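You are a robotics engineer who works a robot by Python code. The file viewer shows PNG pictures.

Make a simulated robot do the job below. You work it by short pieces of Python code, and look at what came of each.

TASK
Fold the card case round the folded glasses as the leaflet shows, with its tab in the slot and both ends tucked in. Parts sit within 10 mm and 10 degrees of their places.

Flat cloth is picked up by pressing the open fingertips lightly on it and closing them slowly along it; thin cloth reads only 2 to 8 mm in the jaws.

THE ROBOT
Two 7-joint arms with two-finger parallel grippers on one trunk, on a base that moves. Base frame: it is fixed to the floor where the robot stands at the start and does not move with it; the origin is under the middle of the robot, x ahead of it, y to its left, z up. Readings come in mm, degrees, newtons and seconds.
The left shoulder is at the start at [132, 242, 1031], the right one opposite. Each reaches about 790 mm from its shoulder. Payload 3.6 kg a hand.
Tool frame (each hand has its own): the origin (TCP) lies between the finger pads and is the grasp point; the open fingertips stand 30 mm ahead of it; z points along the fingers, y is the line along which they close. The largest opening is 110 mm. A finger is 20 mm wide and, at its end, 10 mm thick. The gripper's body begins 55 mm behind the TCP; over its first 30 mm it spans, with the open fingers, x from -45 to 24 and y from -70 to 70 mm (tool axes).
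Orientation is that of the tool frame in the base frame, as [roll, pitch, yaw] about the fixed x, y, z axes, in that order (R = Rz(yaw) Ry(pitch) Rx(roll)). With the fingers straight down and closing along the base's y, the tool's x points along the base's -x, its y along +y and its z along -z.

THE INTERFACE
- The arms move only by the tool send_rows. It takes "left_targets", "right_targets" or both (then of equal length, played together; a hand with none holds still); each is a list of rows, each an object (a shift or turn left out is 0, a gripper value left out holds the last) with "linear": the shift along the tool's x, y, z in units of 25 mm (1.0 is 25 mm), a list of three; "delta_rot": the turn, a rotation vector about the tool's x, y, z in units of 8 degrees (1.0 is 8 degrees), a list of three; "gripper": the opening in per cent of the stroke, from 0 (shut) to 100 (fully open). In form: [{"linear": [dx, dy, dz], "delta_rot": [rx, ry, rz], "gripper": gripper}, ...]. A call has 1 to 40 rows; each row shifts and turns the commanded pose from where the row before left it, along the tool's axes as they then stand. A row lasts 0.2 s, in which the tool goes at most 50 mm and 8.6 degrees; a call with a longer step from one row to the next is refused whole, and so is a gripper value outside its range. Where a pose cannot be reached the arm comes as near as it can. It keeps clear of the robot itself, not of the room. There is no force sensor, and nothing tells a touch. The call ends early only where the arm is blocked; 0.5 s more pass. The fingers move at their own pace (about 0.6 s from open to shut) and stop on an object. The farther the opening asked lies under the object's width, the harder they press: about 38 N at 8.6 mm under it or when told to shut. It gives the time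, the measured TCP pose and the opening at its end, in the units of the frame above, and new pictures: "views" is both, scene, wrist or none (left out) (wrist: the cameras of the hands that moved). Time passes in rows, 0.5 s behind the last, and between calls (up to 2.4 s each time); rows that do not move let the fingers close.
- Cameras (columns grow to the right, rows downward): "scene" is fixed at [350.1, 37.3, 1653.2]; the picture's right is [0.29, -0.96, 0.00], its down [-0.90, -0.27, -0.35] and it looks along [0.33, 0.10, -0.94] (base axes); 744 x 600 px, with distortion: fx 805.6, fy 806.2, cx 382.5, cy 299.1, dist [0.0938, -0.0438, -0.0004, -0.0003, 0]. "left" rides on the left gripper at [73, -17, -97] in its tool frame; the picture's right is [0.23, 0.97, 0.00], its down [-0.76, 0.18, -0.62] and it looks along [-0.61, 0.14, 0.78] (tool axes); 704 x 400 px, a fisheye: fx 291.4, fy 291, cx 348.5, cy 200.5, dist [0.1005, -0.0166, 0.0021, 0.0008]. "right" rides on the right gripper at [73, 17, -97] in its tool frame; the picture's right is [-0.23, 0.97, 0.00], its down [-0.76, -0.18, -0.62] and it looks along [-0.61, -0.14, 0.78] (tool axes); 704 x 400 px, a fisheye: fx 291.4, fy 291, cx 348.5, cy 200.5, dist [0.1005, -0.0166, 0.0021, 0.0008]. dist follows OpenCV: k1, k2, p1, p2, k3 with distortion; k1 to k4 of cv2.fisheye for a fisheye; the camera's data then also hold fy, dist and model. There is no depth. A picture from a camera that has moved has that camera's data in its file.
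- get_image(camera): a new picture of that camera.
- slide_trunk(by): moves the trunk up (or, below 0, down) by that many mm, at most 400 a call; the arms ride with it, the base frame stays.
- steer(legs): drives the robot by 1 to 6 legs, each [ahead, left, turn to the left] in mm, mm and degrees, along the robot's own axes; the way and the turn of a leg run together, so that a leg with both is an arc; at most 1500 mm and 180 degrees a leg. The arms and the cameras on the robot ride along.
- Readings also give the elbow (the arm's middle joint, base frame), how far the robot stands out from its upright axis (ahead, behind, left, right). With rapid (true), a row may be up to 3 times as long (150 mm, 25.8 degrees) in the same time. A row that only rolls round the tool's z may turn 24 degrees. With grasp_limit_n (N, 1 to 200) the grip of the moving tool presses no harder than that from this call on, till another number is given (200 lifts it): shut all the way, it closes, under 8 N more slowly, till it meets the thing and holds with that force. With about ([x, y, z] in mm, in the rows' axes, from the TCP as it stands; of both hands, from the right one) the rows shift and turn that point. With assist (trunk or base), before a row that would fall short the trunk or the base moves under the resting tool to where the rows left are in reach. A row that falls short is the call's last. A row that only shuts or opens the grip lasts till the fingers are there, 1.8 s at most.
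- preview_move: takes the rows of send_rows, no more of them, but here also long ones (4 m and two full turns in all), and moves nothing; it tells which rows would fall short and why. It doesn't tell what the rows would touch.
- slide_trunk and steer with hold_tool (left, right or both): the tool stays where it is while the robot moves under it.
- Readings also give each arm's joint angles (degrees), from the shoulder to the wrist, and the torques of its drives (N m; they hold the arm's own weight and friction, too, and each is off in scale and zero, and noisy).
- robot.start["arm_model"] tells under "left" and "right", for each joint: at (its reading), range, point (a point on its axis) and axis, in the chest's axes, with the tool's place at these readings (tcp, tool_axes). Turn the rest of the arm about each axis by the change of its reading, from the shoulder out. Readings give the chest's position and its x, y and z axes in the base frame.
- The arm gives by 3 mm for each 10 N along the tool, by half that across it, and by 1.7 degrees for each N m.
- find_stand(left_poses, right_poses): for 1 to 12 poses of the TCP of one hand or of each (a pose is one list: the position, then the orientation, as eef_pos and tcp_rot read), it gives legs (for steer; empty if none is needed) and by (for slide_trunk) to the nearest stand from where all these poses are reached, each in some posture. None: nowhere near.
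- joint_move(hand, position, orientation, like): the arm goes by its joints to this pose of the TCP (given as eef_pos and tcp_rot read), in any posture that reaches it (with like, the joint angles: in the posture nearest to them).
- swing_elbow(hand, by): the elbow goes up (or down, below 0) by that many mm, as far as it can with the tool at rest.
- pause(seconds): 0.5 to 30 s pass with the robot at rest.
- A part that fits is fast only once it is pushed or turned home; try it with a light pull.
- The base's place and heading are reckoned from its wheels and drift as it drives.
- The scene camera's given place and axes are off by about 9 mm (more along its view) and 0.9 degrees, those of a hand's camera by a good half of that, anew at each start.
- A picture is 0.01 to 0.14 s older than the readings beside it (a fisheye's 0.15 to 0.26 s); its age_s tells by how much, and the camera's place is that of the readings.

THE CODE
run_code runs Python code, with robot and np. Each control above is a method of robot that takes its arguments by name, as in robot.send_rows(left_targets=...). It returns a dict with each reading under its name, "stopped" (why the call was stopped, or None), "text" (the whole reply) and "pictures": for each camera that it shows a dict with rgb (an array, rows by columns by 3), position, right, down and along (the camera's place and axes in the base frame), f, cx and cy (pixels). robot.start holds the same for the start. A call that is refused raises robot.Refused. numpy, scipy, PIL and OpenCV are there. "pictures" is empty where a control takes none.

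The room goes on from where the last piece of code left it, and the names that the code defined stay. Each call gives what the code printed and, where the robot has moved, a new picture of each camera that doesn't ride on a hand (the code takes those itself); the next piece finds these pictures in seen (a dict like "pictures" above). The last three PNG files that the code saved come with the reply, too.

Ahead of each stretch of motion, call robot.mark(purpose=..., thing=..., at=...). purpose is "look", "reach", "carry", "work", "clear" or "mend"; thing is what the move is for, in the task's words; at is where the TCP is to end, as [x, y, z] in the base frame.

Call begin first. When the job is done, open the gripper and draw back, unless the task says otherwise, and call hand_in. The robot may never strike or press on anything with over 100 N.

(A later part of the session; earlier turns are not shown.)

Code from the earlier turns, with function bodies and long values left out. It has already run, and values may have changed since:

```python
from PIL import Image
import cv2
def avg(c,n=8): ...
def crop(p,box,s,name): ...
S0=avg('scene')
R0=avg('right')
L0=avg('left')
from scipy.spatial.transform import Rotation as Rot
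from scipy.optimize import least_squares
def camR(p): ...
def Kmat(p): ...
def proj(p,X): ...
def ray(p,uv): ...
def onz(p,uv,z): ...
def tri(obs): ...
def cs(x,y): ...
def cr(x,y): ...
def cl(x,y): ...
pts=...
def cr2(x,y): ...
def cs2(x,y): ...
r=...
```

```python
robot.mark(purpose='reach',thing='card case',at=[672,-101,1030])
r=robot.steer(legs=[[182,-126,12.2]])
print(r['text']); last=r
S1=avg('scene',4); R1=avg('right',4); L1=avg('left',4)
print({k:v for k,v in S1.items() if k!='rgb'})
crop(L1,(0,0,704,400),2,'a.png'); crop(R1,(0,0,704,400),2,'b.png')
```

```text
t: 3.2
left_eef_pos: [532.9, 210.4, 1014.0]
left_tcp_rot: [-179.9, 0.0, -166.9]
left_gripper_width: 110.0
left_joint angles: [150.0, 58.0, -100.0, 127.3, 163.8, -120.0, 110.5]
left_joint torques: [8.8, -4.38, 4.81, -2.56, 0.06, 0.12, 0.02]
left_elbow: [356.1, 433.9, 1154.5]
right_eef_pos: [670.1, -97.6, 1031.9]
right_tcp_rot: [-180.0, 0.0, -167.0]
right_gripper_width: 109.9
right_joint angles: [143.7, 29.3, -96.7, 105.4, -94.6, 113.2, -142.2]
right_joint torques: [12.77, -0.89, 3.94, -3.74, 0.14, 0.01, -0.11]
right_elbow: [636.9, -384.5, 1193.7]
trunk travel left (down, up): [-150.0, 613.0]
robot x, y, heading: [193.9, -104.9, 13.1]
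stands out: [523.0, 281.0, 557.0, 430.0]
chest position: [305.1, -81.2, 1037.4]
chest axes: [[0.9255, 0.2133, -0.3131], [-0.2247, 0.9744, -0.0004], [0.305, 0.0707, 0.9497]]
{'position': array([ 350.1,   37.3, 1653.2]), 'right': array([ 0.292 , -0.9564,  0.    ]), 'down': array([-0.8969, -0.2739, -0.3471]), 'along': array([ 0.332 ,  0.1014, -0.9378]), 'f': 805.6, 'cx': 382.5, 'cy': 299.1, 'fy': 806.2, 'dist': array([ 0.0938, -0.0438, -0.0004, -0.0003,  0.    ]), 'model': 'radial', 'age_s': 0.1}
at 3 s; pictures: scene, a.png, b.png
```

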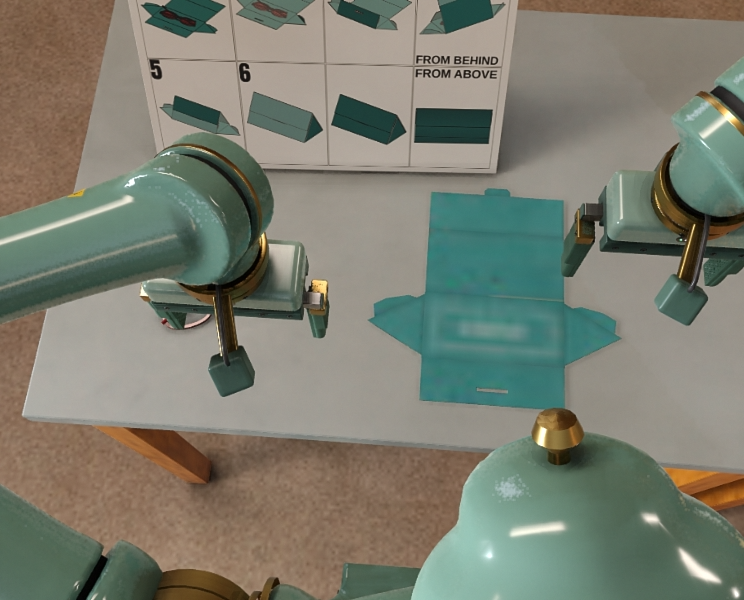

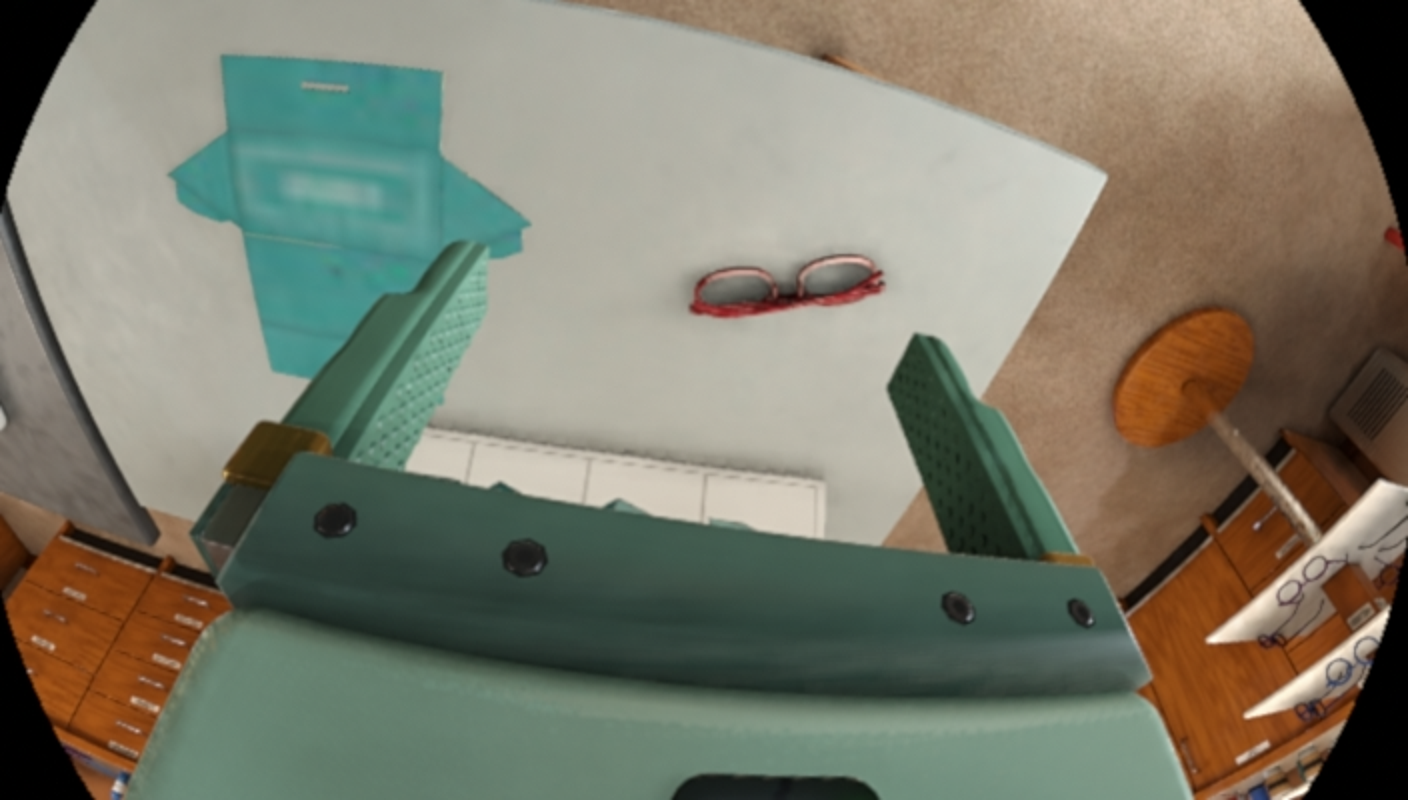

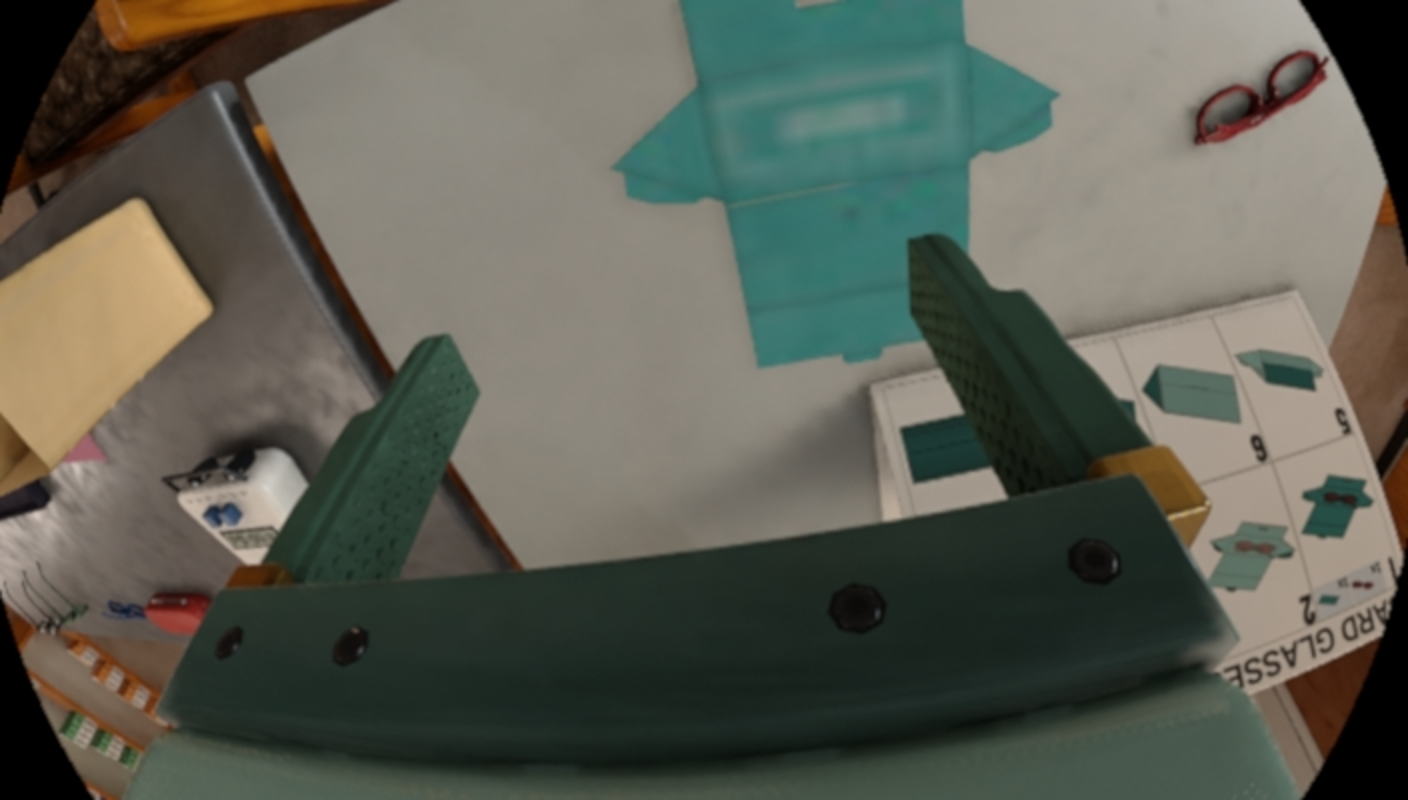

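```python
R1=avg('right',12)
im=Image.fromarray(R1['rgb']).crop((595,220,700,320)).rotate(180); im.resize((1260,1200),Image.BICUBIC).save('a.png')
crop(R1,(295,0,540,195),6,'b.png')
crop(L1,(75,15,275,200),6,'c.png')
```

```text
at 3 s; pictures: a.png, b.png, c.png
```

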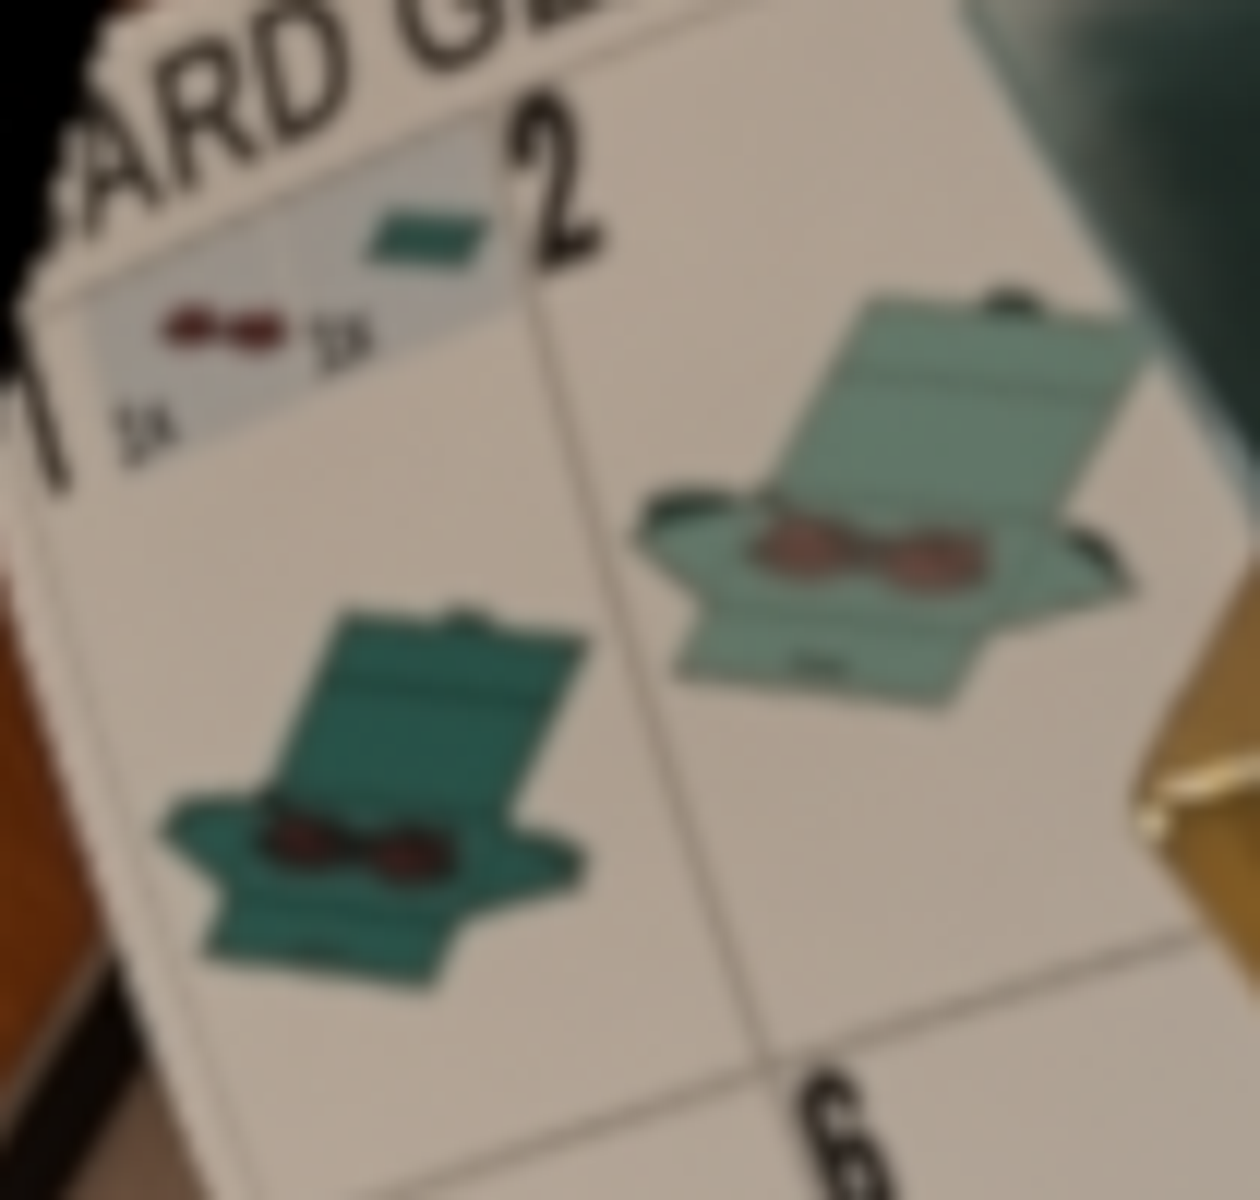

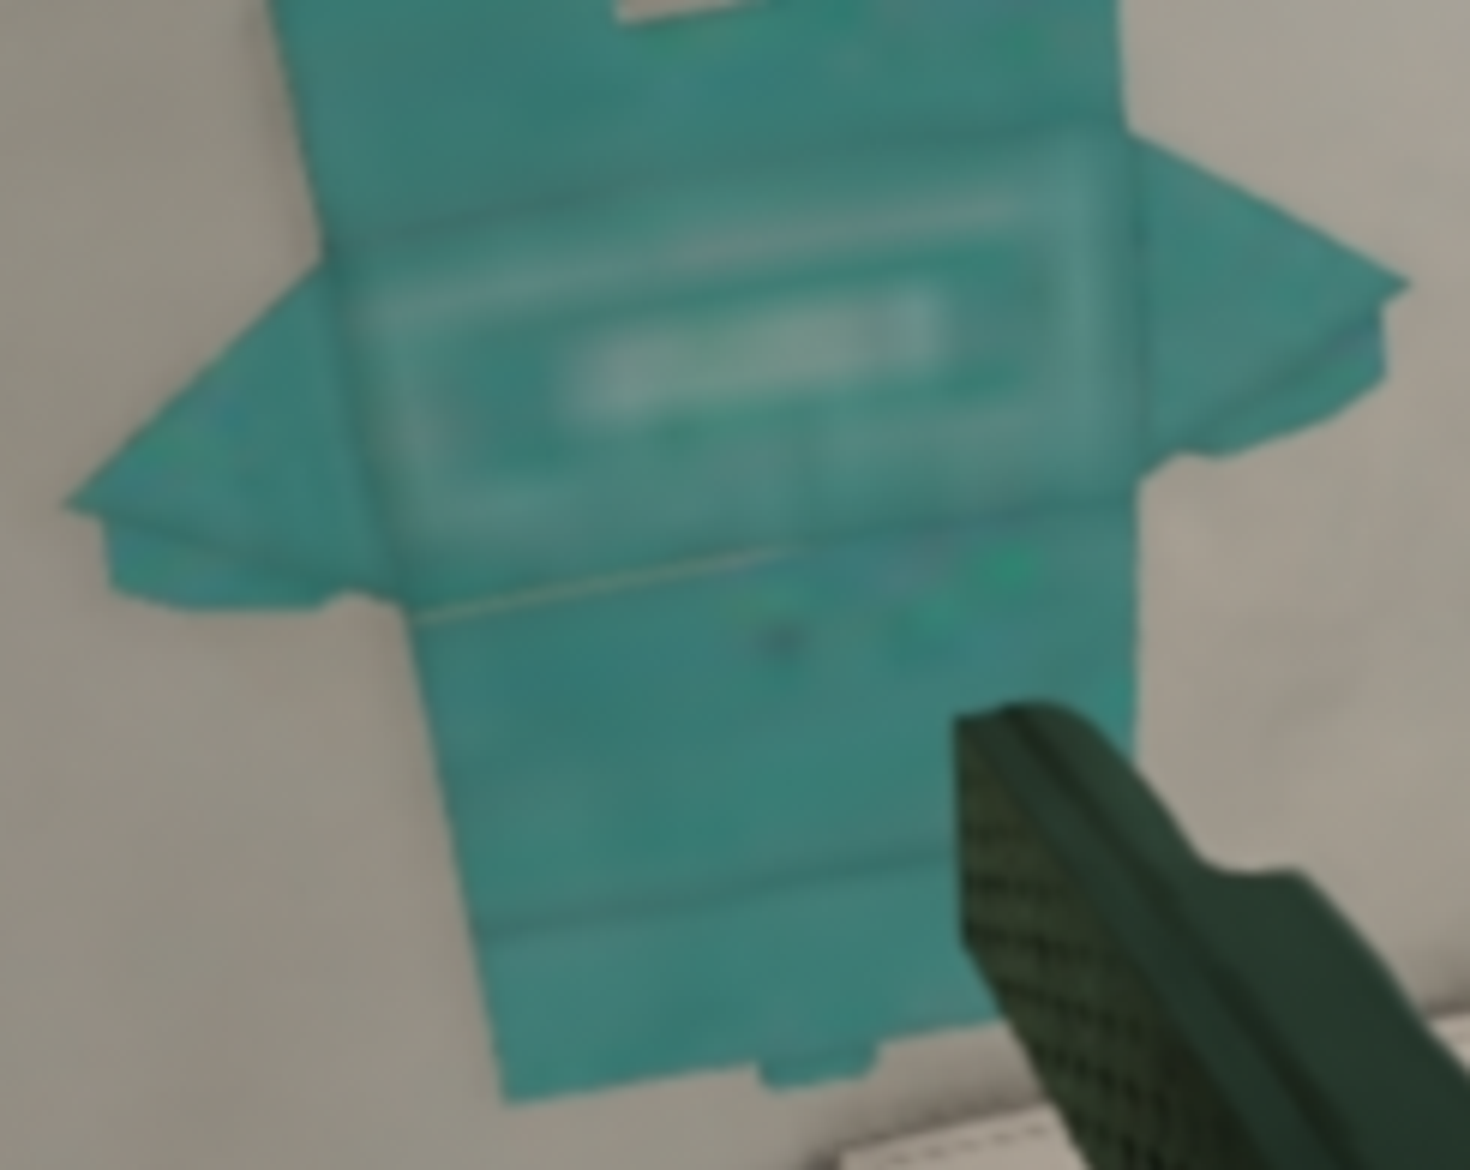

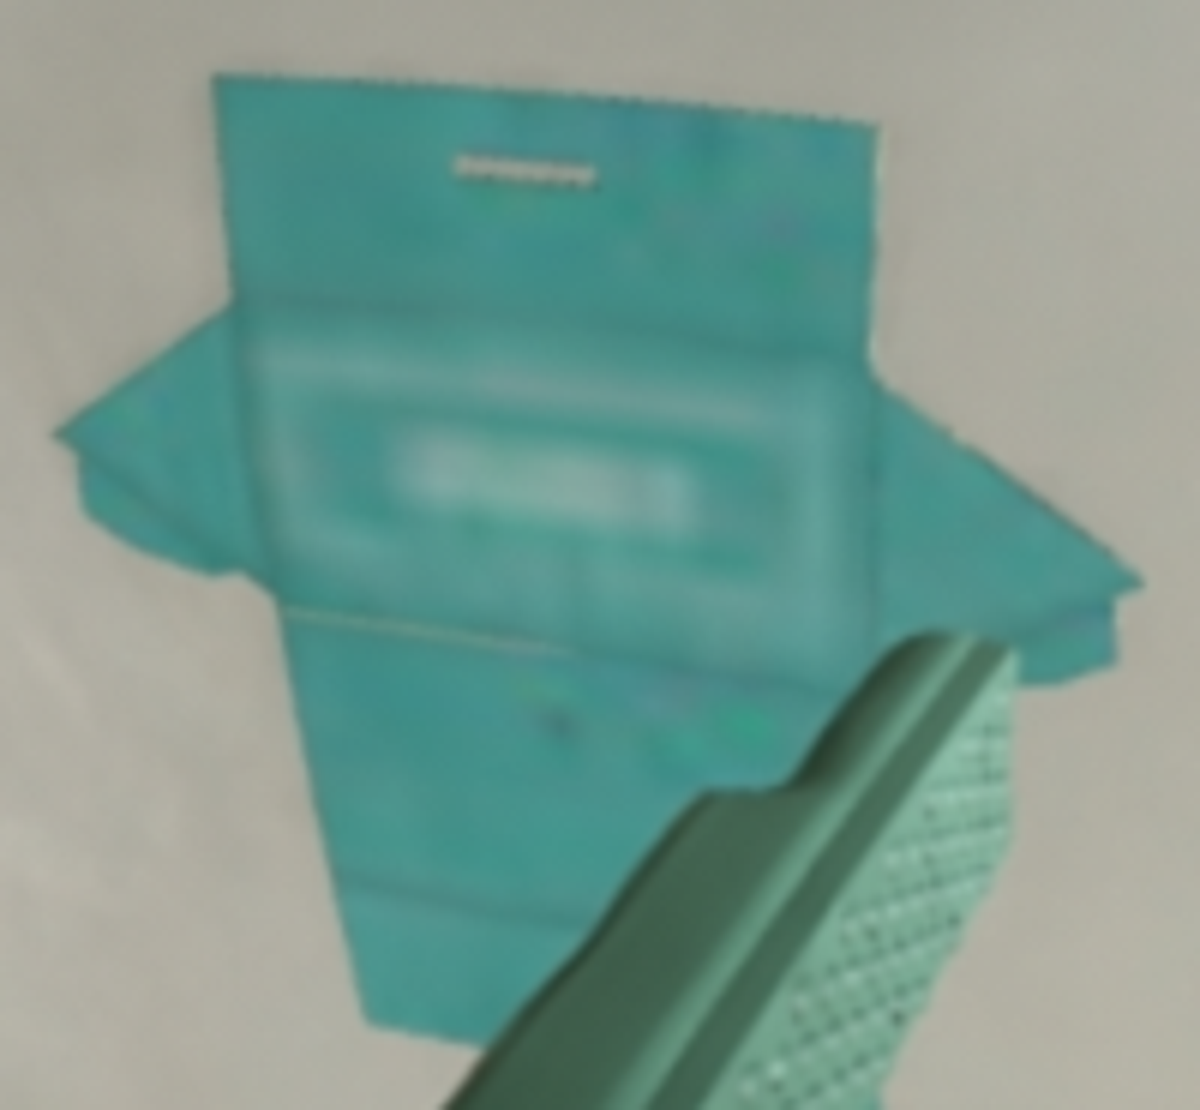

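```python
def RPY(r): return Rot.from_euler('xyz',r,degrees=True).as_matrix()
def toRPY(R): return Rot.from_matrix(R).as_euler('xyz',degrees=True)
def Rz(a): return Rot.from_euler('z',a,degrees=True).as_matrix()
def Rx(a): return Rot.from_euler('x',a,degrees=True).as_matrix()
def Ry(a): return Rot.from_euler('y',a,degrees=True).as_matrix()
def meas(h,r=None):
    r=r or last; return np.array(r[h+'_eef_pos'],float),RPY(r[h+'_tcp_rot'])
cmd={h:meas(h) for h in('left','right')}
AM=robot.start['arm_model']
def fk(h,q,chest=None):
    m=AM[h]; R=np.eye(3); t=np.zeros(3); P=[]
    for i in range(7):
        a=np.array(m['axis'][i]); a=a/np.linalg.norm(a); p=np.array(m['point'][i])
        P.append(R@p+t)
        Ri=Rot.from_rotvec(a*np.radians(q[i]-m['at'][i])).as_matrix()
        t=R@(p-Ri@p)+t; R=R@Ri
    pos=R@np.array(m['tcp'])+t; Rt=R@np.array(m['tool_axes']).T
    cp,cR=chest or (np.array(last['chest position']),np.array(last['chest axes']).T)
    return cp+cR@pos,cR@Rt,np.array(P)@cR.T+cp
for h in('left','right'):
    p,R,P=fk(h,last[h+'_joint angles']); print(p.round(1),toRPY(R).round(1),P.round())
def ik(h,p,R,q0=None,w=0.02,chest=None):
    q0=np.array(last[h+'_joint angles'] if q0 is None else q0,float); rg=np.array(AM[h]['range'])
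    def f(q):
        pp,RR,_=fk(h,q,chest)
        return np.r_[pp-p,Rot.from_matrix(RR@R.T).as_rotvec()*200,w*(q-q0)]
    s=least_squares(f,np.clip(q0,rg[:,0]+2.1,rg[:,1]-2.1),bounds=(rg[:,0]+2,rg[:,1]-2))
    return s.x,np.linalg.norm(s.fun[:3]),np.degrees(np.linalg.norm(s.fun[3:6])/200)
def interp(A,B,s):
    rv=Rot.from_matrix(A[1].T@B[1]).as_rotvec()
    return A[0]+(B[0]-A[0])*s, A[1]@Rot.from_rotvec(rv*s).as_matrix()
def nsteps(A,B,v=35,w=7):
    return max(1,int(np.ceil(max(np.linalg.norm(B[0]-A[0])/v,np.degrees(Rot.from_matrix(A[1].T@B[1]).magnitude())/w))))
def line(A,B,v=35,w=7,n=None,ease=False):
    n=n or nsteps(A,B,v,w)
    ss=np.arange(1,n+1)/n
    if ease: ss=0.5*ss+0.5*(0.5-0.5*np.cos(np.pi*ss))
    return [interp(A,B,s) for s in ss]
def curve(A,ctrl,B,v=35,w=7,n=None):
    # Bezier through control points, rotation spread evenly
    C=[A[0]]+[np.array(c,float) for c in ctrl]+[B[0]]
    def bez(s):
        Q=list(C)
        while len(Q)>1: Q=[a*(1-s)+b*s for a,b in zip(Q[:-1],Q[1:])]
        return Q[0]
    T=np.linspace(0,1,200); X=np.array([bez(s) for s in T]); d=np.r_[0,np.cumsum(np.linalg.norm(np.diff(X,axis=0),axis=1))]
    n=n or max(int(np.ceil(d[-1]/v*1.3)),nsteps(A,B,v,w/1.3))
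    ss=np.arange(1,n+1)/n; ss=0.5*ss+0.5*(0.5-0.5*np.cos(np.pi*ss))
    return [(bez(np.interp(s*d[-1],d,T)),interp(A,B,s)[1]) for s in ss]
def torows(start,poses,grip=None):
    rows=[]; p,R=start
    for i,(q,Q) in enumerate(poses):
        row={'linear':(R.T@(q-p)/25).tolist(),'delta_rot':(np.degrees(Rot.from_matrix(R.T@Q).as_rotvec())/8).tolist()}
        g=grip[i] if isinstance(grip,(list,np.ndarray)) and i<len(grip) else (grip if np.isscalar(grip) else None)
        if g is not None: row['gripper']=float(np.clip(g/1.1,0,100))
        rows.append(row); p,R=q,Q
    return rows
def _args(L,R,gl,gr):
    n=max(len(L or []),len(R or [])); a={}
    for h,P,g in(('left',L,gl),('right',R,gr)):
        if P: a[h+'_targets']=torows(cmd[h],list(P)+[P[-1]]*(n-len(P)),g)
    return a,n
def prev(L=None,R=None):
    a,n=_args(L,R,None,None); print(robot.preview_move(**a)['text'])
def go(L=None,R=None,gl=None,gr=None,**kw):
    global last
    a,n=_args(L,R,gl,gr)
    for i in range(0,n,40):
        last=robot.send_rows(**{k:v[i:i+40] for k,v in a.items()},**kw)
        if last['stopped']: print('STOPPED',last['stopped']); break
    for h,P in(('left',L),('right',R)):
        if P:
            cmd[h]=P[-1]; p,Q=meas(h)
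            print(h,'at',p.round(1),'err',(p-P[-1][0]).round(1),np.degrees(Rot.from_matrix(Q@P[-1][1].T).as_rotvec()).round(1),'w',last[h+'_gripper_width'],'q',last[h+'_joint angles'],'tq',last[h+'_joint torques'])
            if last['stopped']: cmd[h]=(p,Q)
    print('t',last['t'],'chest',last['chest position'])
    return last
DOWN=RPY([180,0,180])
# look pose
Rl=Rz(22)@Ry(-42)@DOWN
camp=np.array([705,300,1030.])
pl=camp-Rl@np.array([73,-17,-97]); print(pl,Rl[:,2],pl+30*Rl[:,2])
def fakecam(h,p,R):
    base=L1 if h=='left' else R1; p0,R0_=meas(h,r)
    c=dict(base); M=R@R0_.T
    c['position']=p+M@(base['position']-p0)
    for k in('right','down','along'): c[k]=M@base[k]
    return c
print(proj(fakecam('left',pl,Rl),[[868,412,948],[897,315,948],[920,215,948],[942,118,948]]).round())
print(ik('left',pl,Rl))
prev(L=line(cmd['left'],(pl,Rl)))
```

```text
[ 531.1  210.9 1015.9] [-1.799e+02  1.000e-01 -1.669e+02] [[ 284.   92. 1031.]
 [ 269.  158. 1031.]
 [ 287.  244. 1064.]
 [ 354.  434. 1154.]
 [ 424.  373. 1181.]
 [ 531.  211. 1206.]
 [ 531.  211. 1151.]]
[ 669.5  -98.  1033.8] [ 180.   -0. -167.] [[ 362. -246. 1032.]
 [ 377. -313. 1032.]
 [ 452. -342. 1079.]
 [ 635. -384. 1195.]
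 [ 663. -294. 1215.]
 [ 670.  -98. 1224.]
 [ 670.  -98. 1169.]]
[ 809.11050363  360.39846448 1006.76148619] [ 0.62040709  0.25066074 -0.74314483] [827.72271647 367.91828658 984.46714143]
[[377. 138.]
 [237. 105.]
 [101.  77.]
 [  2.  63.]]
(array([ 130.39459261,   49.4361398 , -100.99607821,   90.32614311,
         94.8620753 ,  -81.79730861,   77.22096207]), np.float64(0.01010207162109628), np.float64(0.003162560179944919))
every row is in reach
at 3 s; pictures: scene
```

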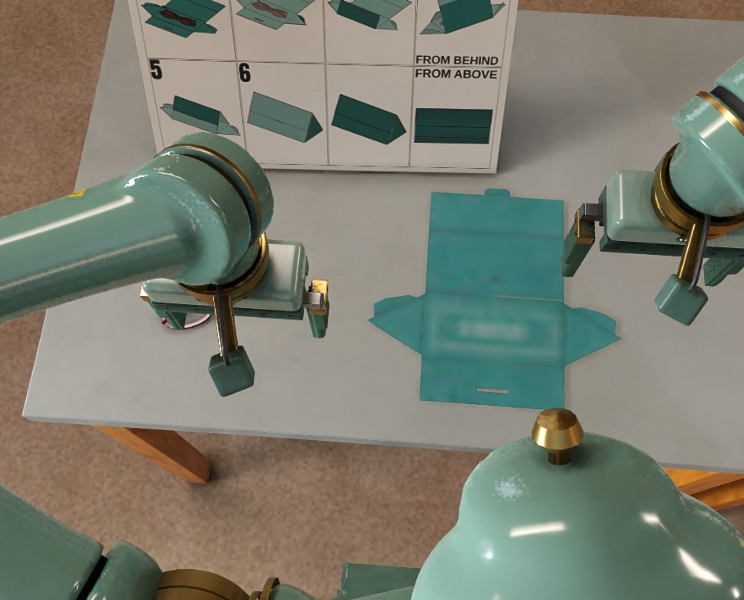

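```python
Rl=Rz(17)@Ry(-52)@DOWN
camp=np.array([715,305,1020.])
pl=camp-Rl@np.array([73,-17,-97])
n=np.array([-0.86,-0.24,0.45]); 
for y in(-65,65): print(n@(pl+Rl@np.array([-10,y,30])-np.array([853,359,885])), n@(pl+Rl@np.array([-45,y,-55])-np.array([853,359,885])))
print(proj(fakecam('left',pl,Rl),[[868,412,948],[897,315,948],[920,215,948],[942,118,948]]).round())
robot.mark(purpose='look',thing='leaflet',at=pl.tolist())
go(L=curve(cmd['left'],[],(pl,Rl),v=45))
L2=avg('left',10); 
im=Image.fromarray(L2['rgb']).rotate(180); im.resize((1408,800),Image.BICUBIC).save('a.png')
```

```text
50.64516094425096 127.15827018243246
53.49560914620623 130.00871838438772
[[414. 100.]
 [261.  66.]
 [117.  46.]
 [ 17.  41.]]
left at [ 825.   358.7 1019.5] err [-1.1  2.   1.7] [ 0.1  0.2 -0.1] w 110.0 q [117.4, 52.0, -83.4, 93.5, 81.1, -79.9, 72.6] tq [15.04, -2.02, 6.83, -0.36, -0.4, 0.27, 0.05]
t 6.4 chest [305.1, -81.4, 1037.4]
at 6 s; pictures: scene, a.png
```

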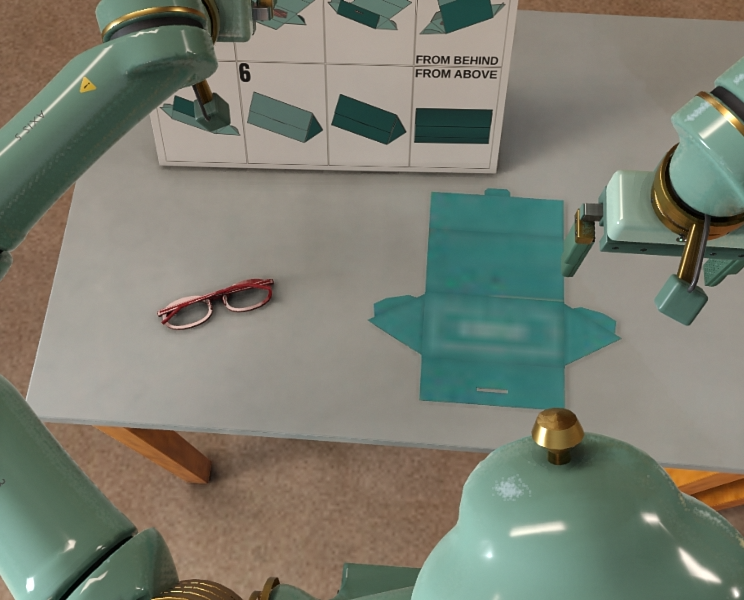

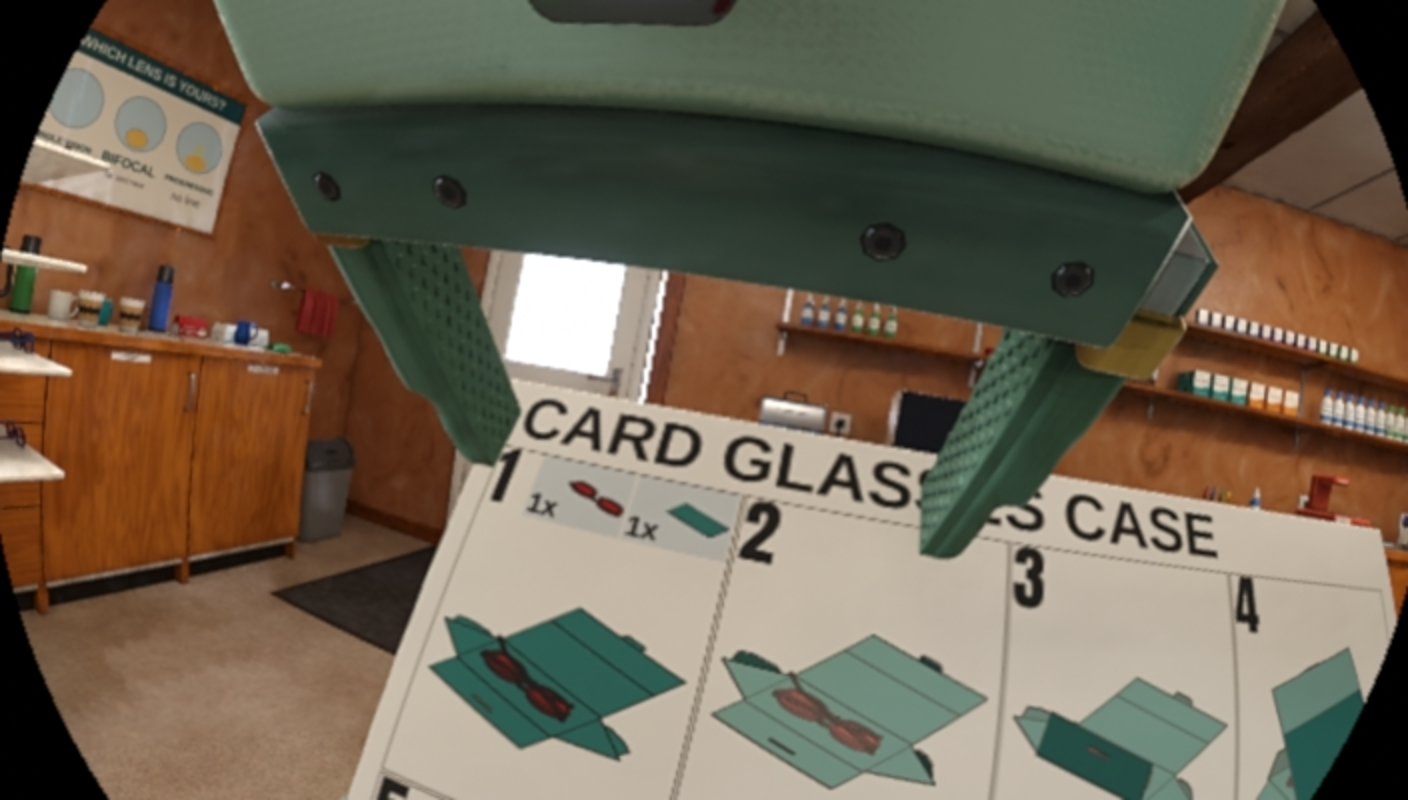

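```python
L2=avg('left',16)
im=Image.fromarray(L2['rgb']).rotate(180)
def enh(im,box,s,name,g=0.7):
    a=np.array(im.crop(box).resize((int((box[2]-box[0])*s),int((box[3]-box[1])*s)),Image.LANCZOS)).astype(np.float32)
    b=cv2.GaussianBlur(a,(0,0),s*1.0); a=np.clip(a+1.0*(a-b),0,255)
    Image.fromarray((255*(a/255)**g).astype(np.uint8)).save(name)
enh(im,(208,295,348,388),10,'a.png')
enh(im,(350,308,500,400),10,'b.png')
enh(im,(495,310,704,400),7,'c.png')
```

```text
at 6 s; pictures: a.png, b.png, c.png
```

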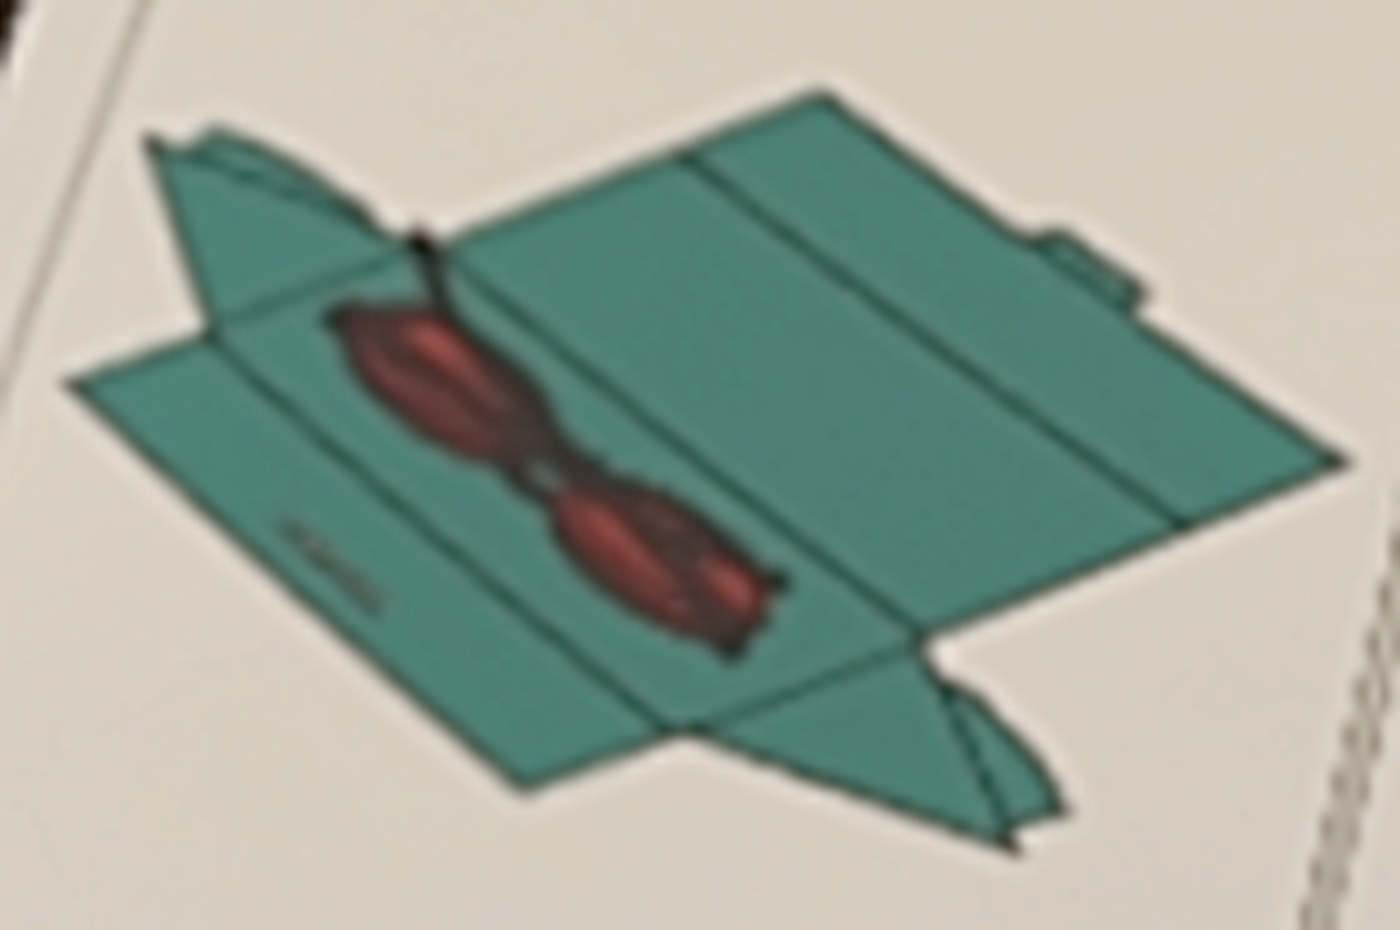

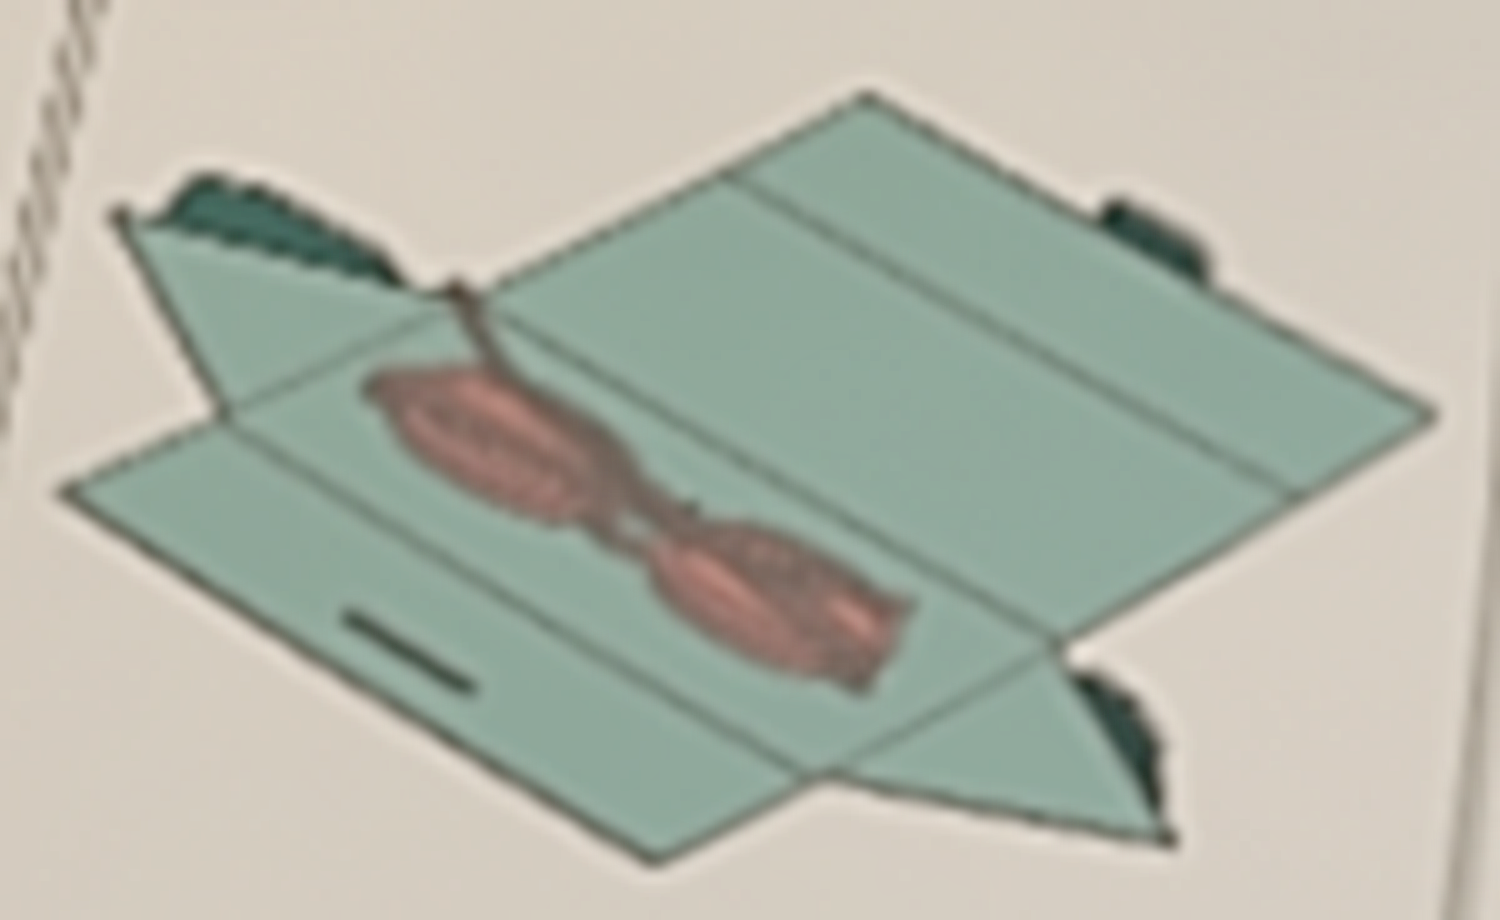

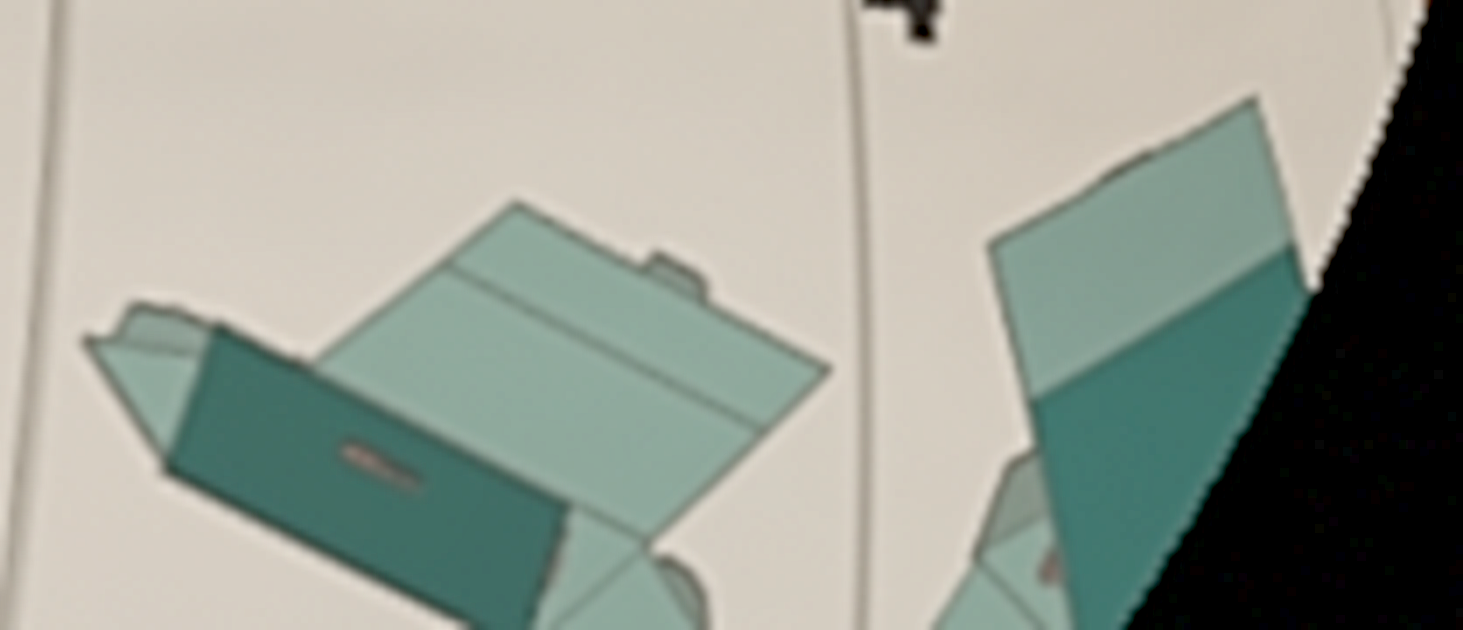

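```python
def grid(p,box,s,name=None,pts=None,g=0.8,step=10):
    a=p['rgb'] if isinstance(p,dict) else p
    im=Image.fromarray(a).crop(box); im=im.resize((int(im.width*s),int(im.height*s)),Image.BICUBIC)
    a=(255*(np.array(im)/255.)**g).astype(np.uint8).copy()
    for x in range((box[0]//step+1)*step,box[2],step):
        X=int((x+.5-box[0])*s); cv2.line(a,(X,0),(X,8),(255,255,0),1); 
        if (x//step)%2==0: cv2.putText(a,str(x),(X-12,20),0,0.4,(255,255,0),1)
    for y in range((box[1]//step+1)*step,box[3],step):
        Y=int((y+.5-box[1])*s); cv2.line(a,(0,Y),(8,Y),(255,255,0),1)
        if (y//step)%2==0: cv2.putText(a,str(y),(10,Y+4),0,0.4,(255,255,0),1)
    if pts is not None:
        for u,v in pts: cv2.drawMarker(a,(int((u+.5-box[0])*s),int((v+.5-box[1])*s)),(255,0,0),cv2.MARKER_CROSS,9,1)
    if name: Image.fromarray(a).save(name)
    return a
def toolpts(h,P,r):
    p,R=meas(h,r); return p+np.array(P,float)@R.T
F=[[sx*10,sy*y,z] for sx in(-1,1) for sy in(-1,1) for y,z in((55,30),(65,30),(55,0),(55,-30))]
uv=proj(L1,toolpts('left',F,r))
Image.fromarray(np.hstack([grid(L1,(150,105,260,245),6,pts=uv),grid(L1,(430,150,540,290),6,pts=uv)])).save('a.png')
uv=proj(R1,toolpts('right',F,r))
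Image.fromarray(np.hstack([grid(R1,(140,150,250,290),6,pts=uv,g=0.6),grid(R1,(440,105,550,245),6,pts=uv,g=0.6)])).save('b.png')
r1=r
```

```text
at 6 s; pictures: a.png, b.png
```

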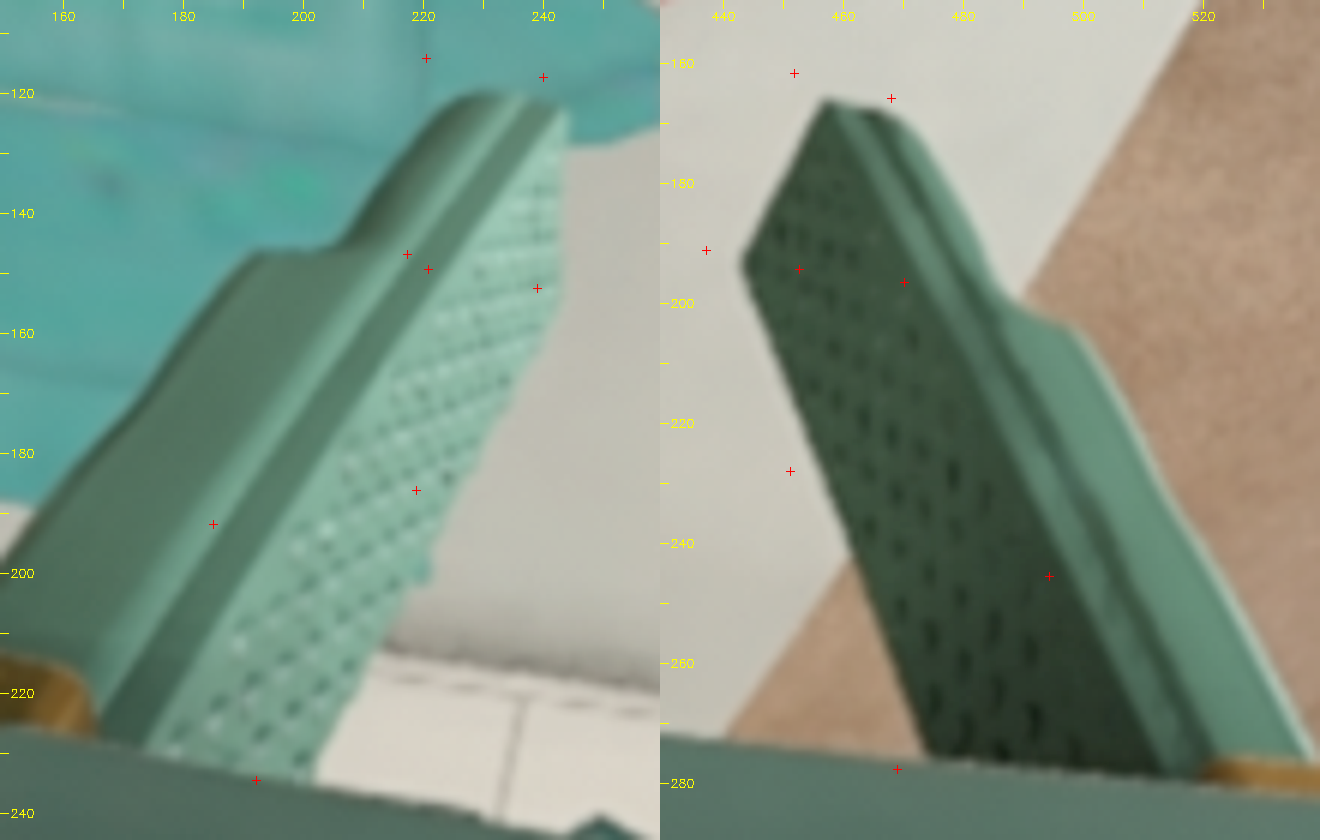

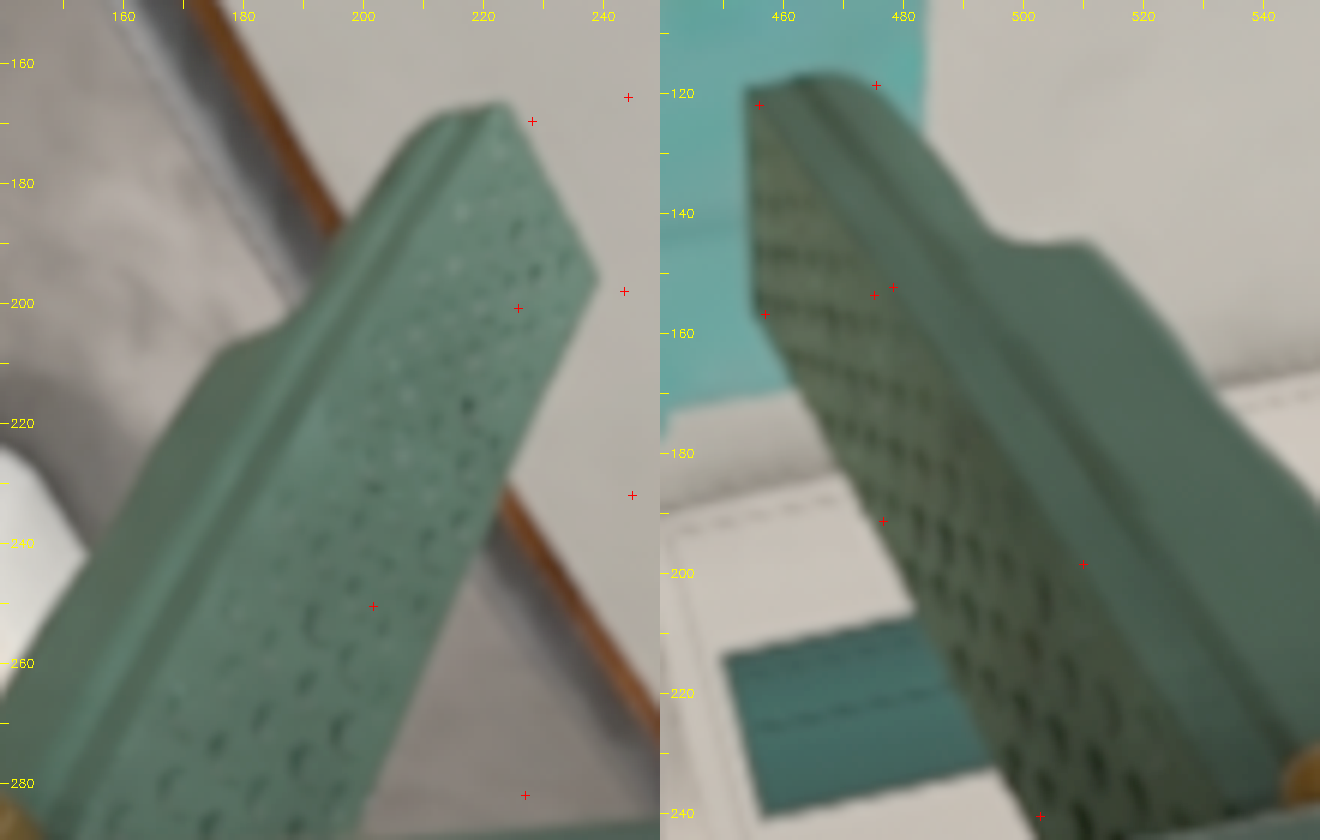

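```python
def yawpath(A,B,dpsi,n,ctrl=()):
    # path whose extra turn about the vertical is dpsi (may exceed 180)
    P=curve((A[0],np.eye(3)),ctrl,(B[0],np.eye(3)),n=n)
    ss=np.arange(1,n+1)/n; ss=0.7*ss+0.3*(0.5-0.5*np.cos(np.pi*ss))
    B0=(B[0],Rz(-dpsi)@B[1])
    return [(p,Rz(dpsi*s)@interp(A,B0,s)[1]) for (p,_),s in zip(P,ss)]
pg=np.array([592,348,860.]); Rg=Rz(126.2)@DOWN
P1=yawpath(cmd['left'],(pg,Rg),109,22,ctrl=[[680,340,990]])
prev(L=P1)
q=None
for p,R in P1[::3]+[P1[-1],(pg-[0,0,85],Rg)]:
    q,e,er=ik('left',p,R,q); print(q.round(),round(e,1),round(er,1))
P2=P1+[(pg-[0,0,85],Rg),(pg,Rg)]+yawpath((pg,Rg),(np.array([680,-30,800.]),Rz(-77.1)@DOWN),-203.3,10)
prev(L=P2)
```

```text
left hand would fall short: row 21, 22 (row 21: joint 3, 7 at its end (1 is at the shoulder); short by 4.0 mm and 2.0 degrees; another posture of the arm reaches the last pose; with assist the robot looks for a place from which the rows are in reach)
[118.  51. -85.  94.  82. -84.  79.] 0.0 0.0
[ 123.   49.  -90.   97.   91. -100.   98.] 0.0 0.0
[ 129.   48.  -97.   99.  105. -113.  121.] 0.0 0.0
[ 135.   48. -106.  101.  120. -119.  141.] 0.0 0.0
[ 138.   51. -113.  104.  130. -119.  158.] 0.0 0.0
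[ 139.   57. -118.  107.  133. -113.  170.] 0.0 0.0
[ 154.   56. -142.  111.  132.  -91.  170.] 0.0 0.0
[ 154.   62. -145.  111.  132.  -84.  170.] 7.8 4.4
[ 154.   62. -145.  111.  132.  -84.  170.] 7.8 4.4
[ 141.   61. -145.  110.  119.  -71.  170.] 5.0 3.1
left hand would fall short: row 21, 22, 23, 24, 33, 34 (row 21: joint 3, 7 at its end (1 is at the shoulder); short by 4.0 mm and 2.0 degrees; the last pose is in reach with the trunk moved by 50.0 mm; with assist the robot looks for a place from which the rows are in reach)
at 6 s; pictures: scene
```

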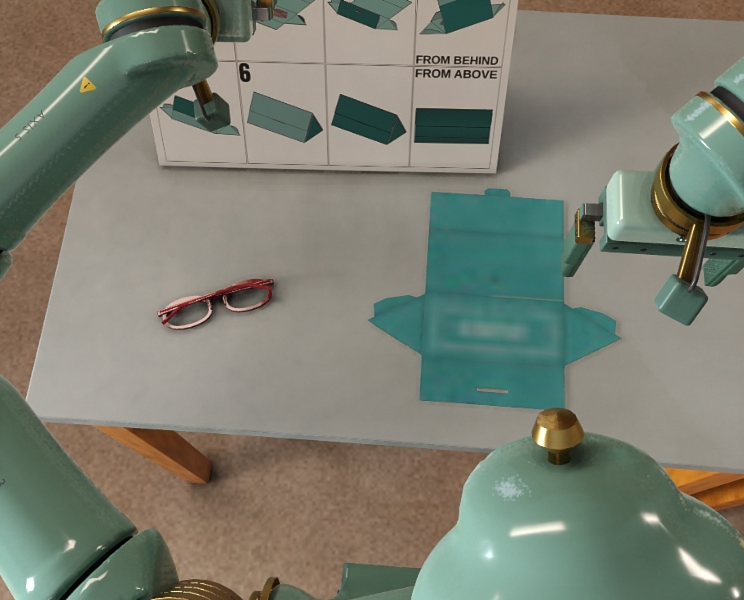

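```python
P1=yawpath(cmd['left'],(pg,Rg),109-360,36,ctrl=[[680,340,990]])
prev(L=P1)
q=None
for p,R in P1[::5]+[P1[-1],(pg-[0,0,85],Rg)]:
    q,e,er=ik('left',p,R,q); print(q.round(),round(e,1),round(er,1))
P2=yawpath((pg,Rg),(np.array([680,-30,800.]),Rz(-77.1)@DOWN),156.7,10)
for p,R in P2[::3]:
    q,e,er=ik('left',p,R,q); print(q.round(),round(e,1),round(er,1))
PR=line(cmd['right'],(np.array([700,-260,930.]),Rz(60)@DOWN),n=6)
prev(L=P1[::6]+[P1[-1],(pg-[0,0,85],Rg),(pg,Rg)]+P2,R=PR)
```

```text
left hand would fall short: row 17, 18, 19, 20, 21 (row 17: joint 5 at its end (1 is at the shoulder); short by 11.0 mm and 8.0 degrees; another posture of the arm reaches the last pose; with assist the robot looks for a place from which the rows are in reach)
[116.  53. -82.  93.  84. -76.  65.] 0.0 0.0
[110.  58. -72.  87. 112. -77.  21.] 0.0 0.0
[ 108.   54.  -67.   73.  142. -103.  -11.] 0.0 0.0
[ 106.   48.  -63.   66.  162. -139.  -25.] 1.4 1.0
[ 122.   52.  -96.   79.  162. -132.  -68.] 5.4 3.5
[ 115.   57.  -88.   93.  155. -139.  -93.] 0.0 0.0
[ 102.   64.  -75.  108.  140. -133. -126.] 0.0 0.0
[  92.   70.  -67.  114.  131. -123. -161.] 0.0 0.0
[  92.   70.  -67.  114.  131. -123. -161.] 0.0 0.0
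[  77.   69.  -65.  113.  114. -109. -170.] 0.0 0.0
[  93.   67.  -69.  116.  130. -122. -145.] 0.0 0.0
[ 102.   50.  -83.  118.  125. -115.  -81.] 0.0 0.0
[ 108.   25.  -95.  108.  121. -103.  -17.] 0.0 0.0
[ 112.    6. -102.   93.  121.  -94.   25.] 0.0 0.0
left hand would fall short: row 4, 5, 6 (row 4: joint 5 at its end (1 is at the shoulder); short by 27.0 mm and 22.0 degrees; the last pose is in reach with the trunk moved by 50.0 mm; with assist the robot looks for a place from which the rows are in reach)
right hand would fall short: row 4, 5, 6, 7, 8, 9, 10, 11, 12, 13, 14, 15, 16, 17, 18, 19 (row 4: joint 7 at its end (1 is at the shoulder); short by 16.0 mm and 5.0 degrees; another posture of the arm reaches the last pose; with assist the robot looks for a place from which the rows are in reach)
at 6 s; pictures: scene
```

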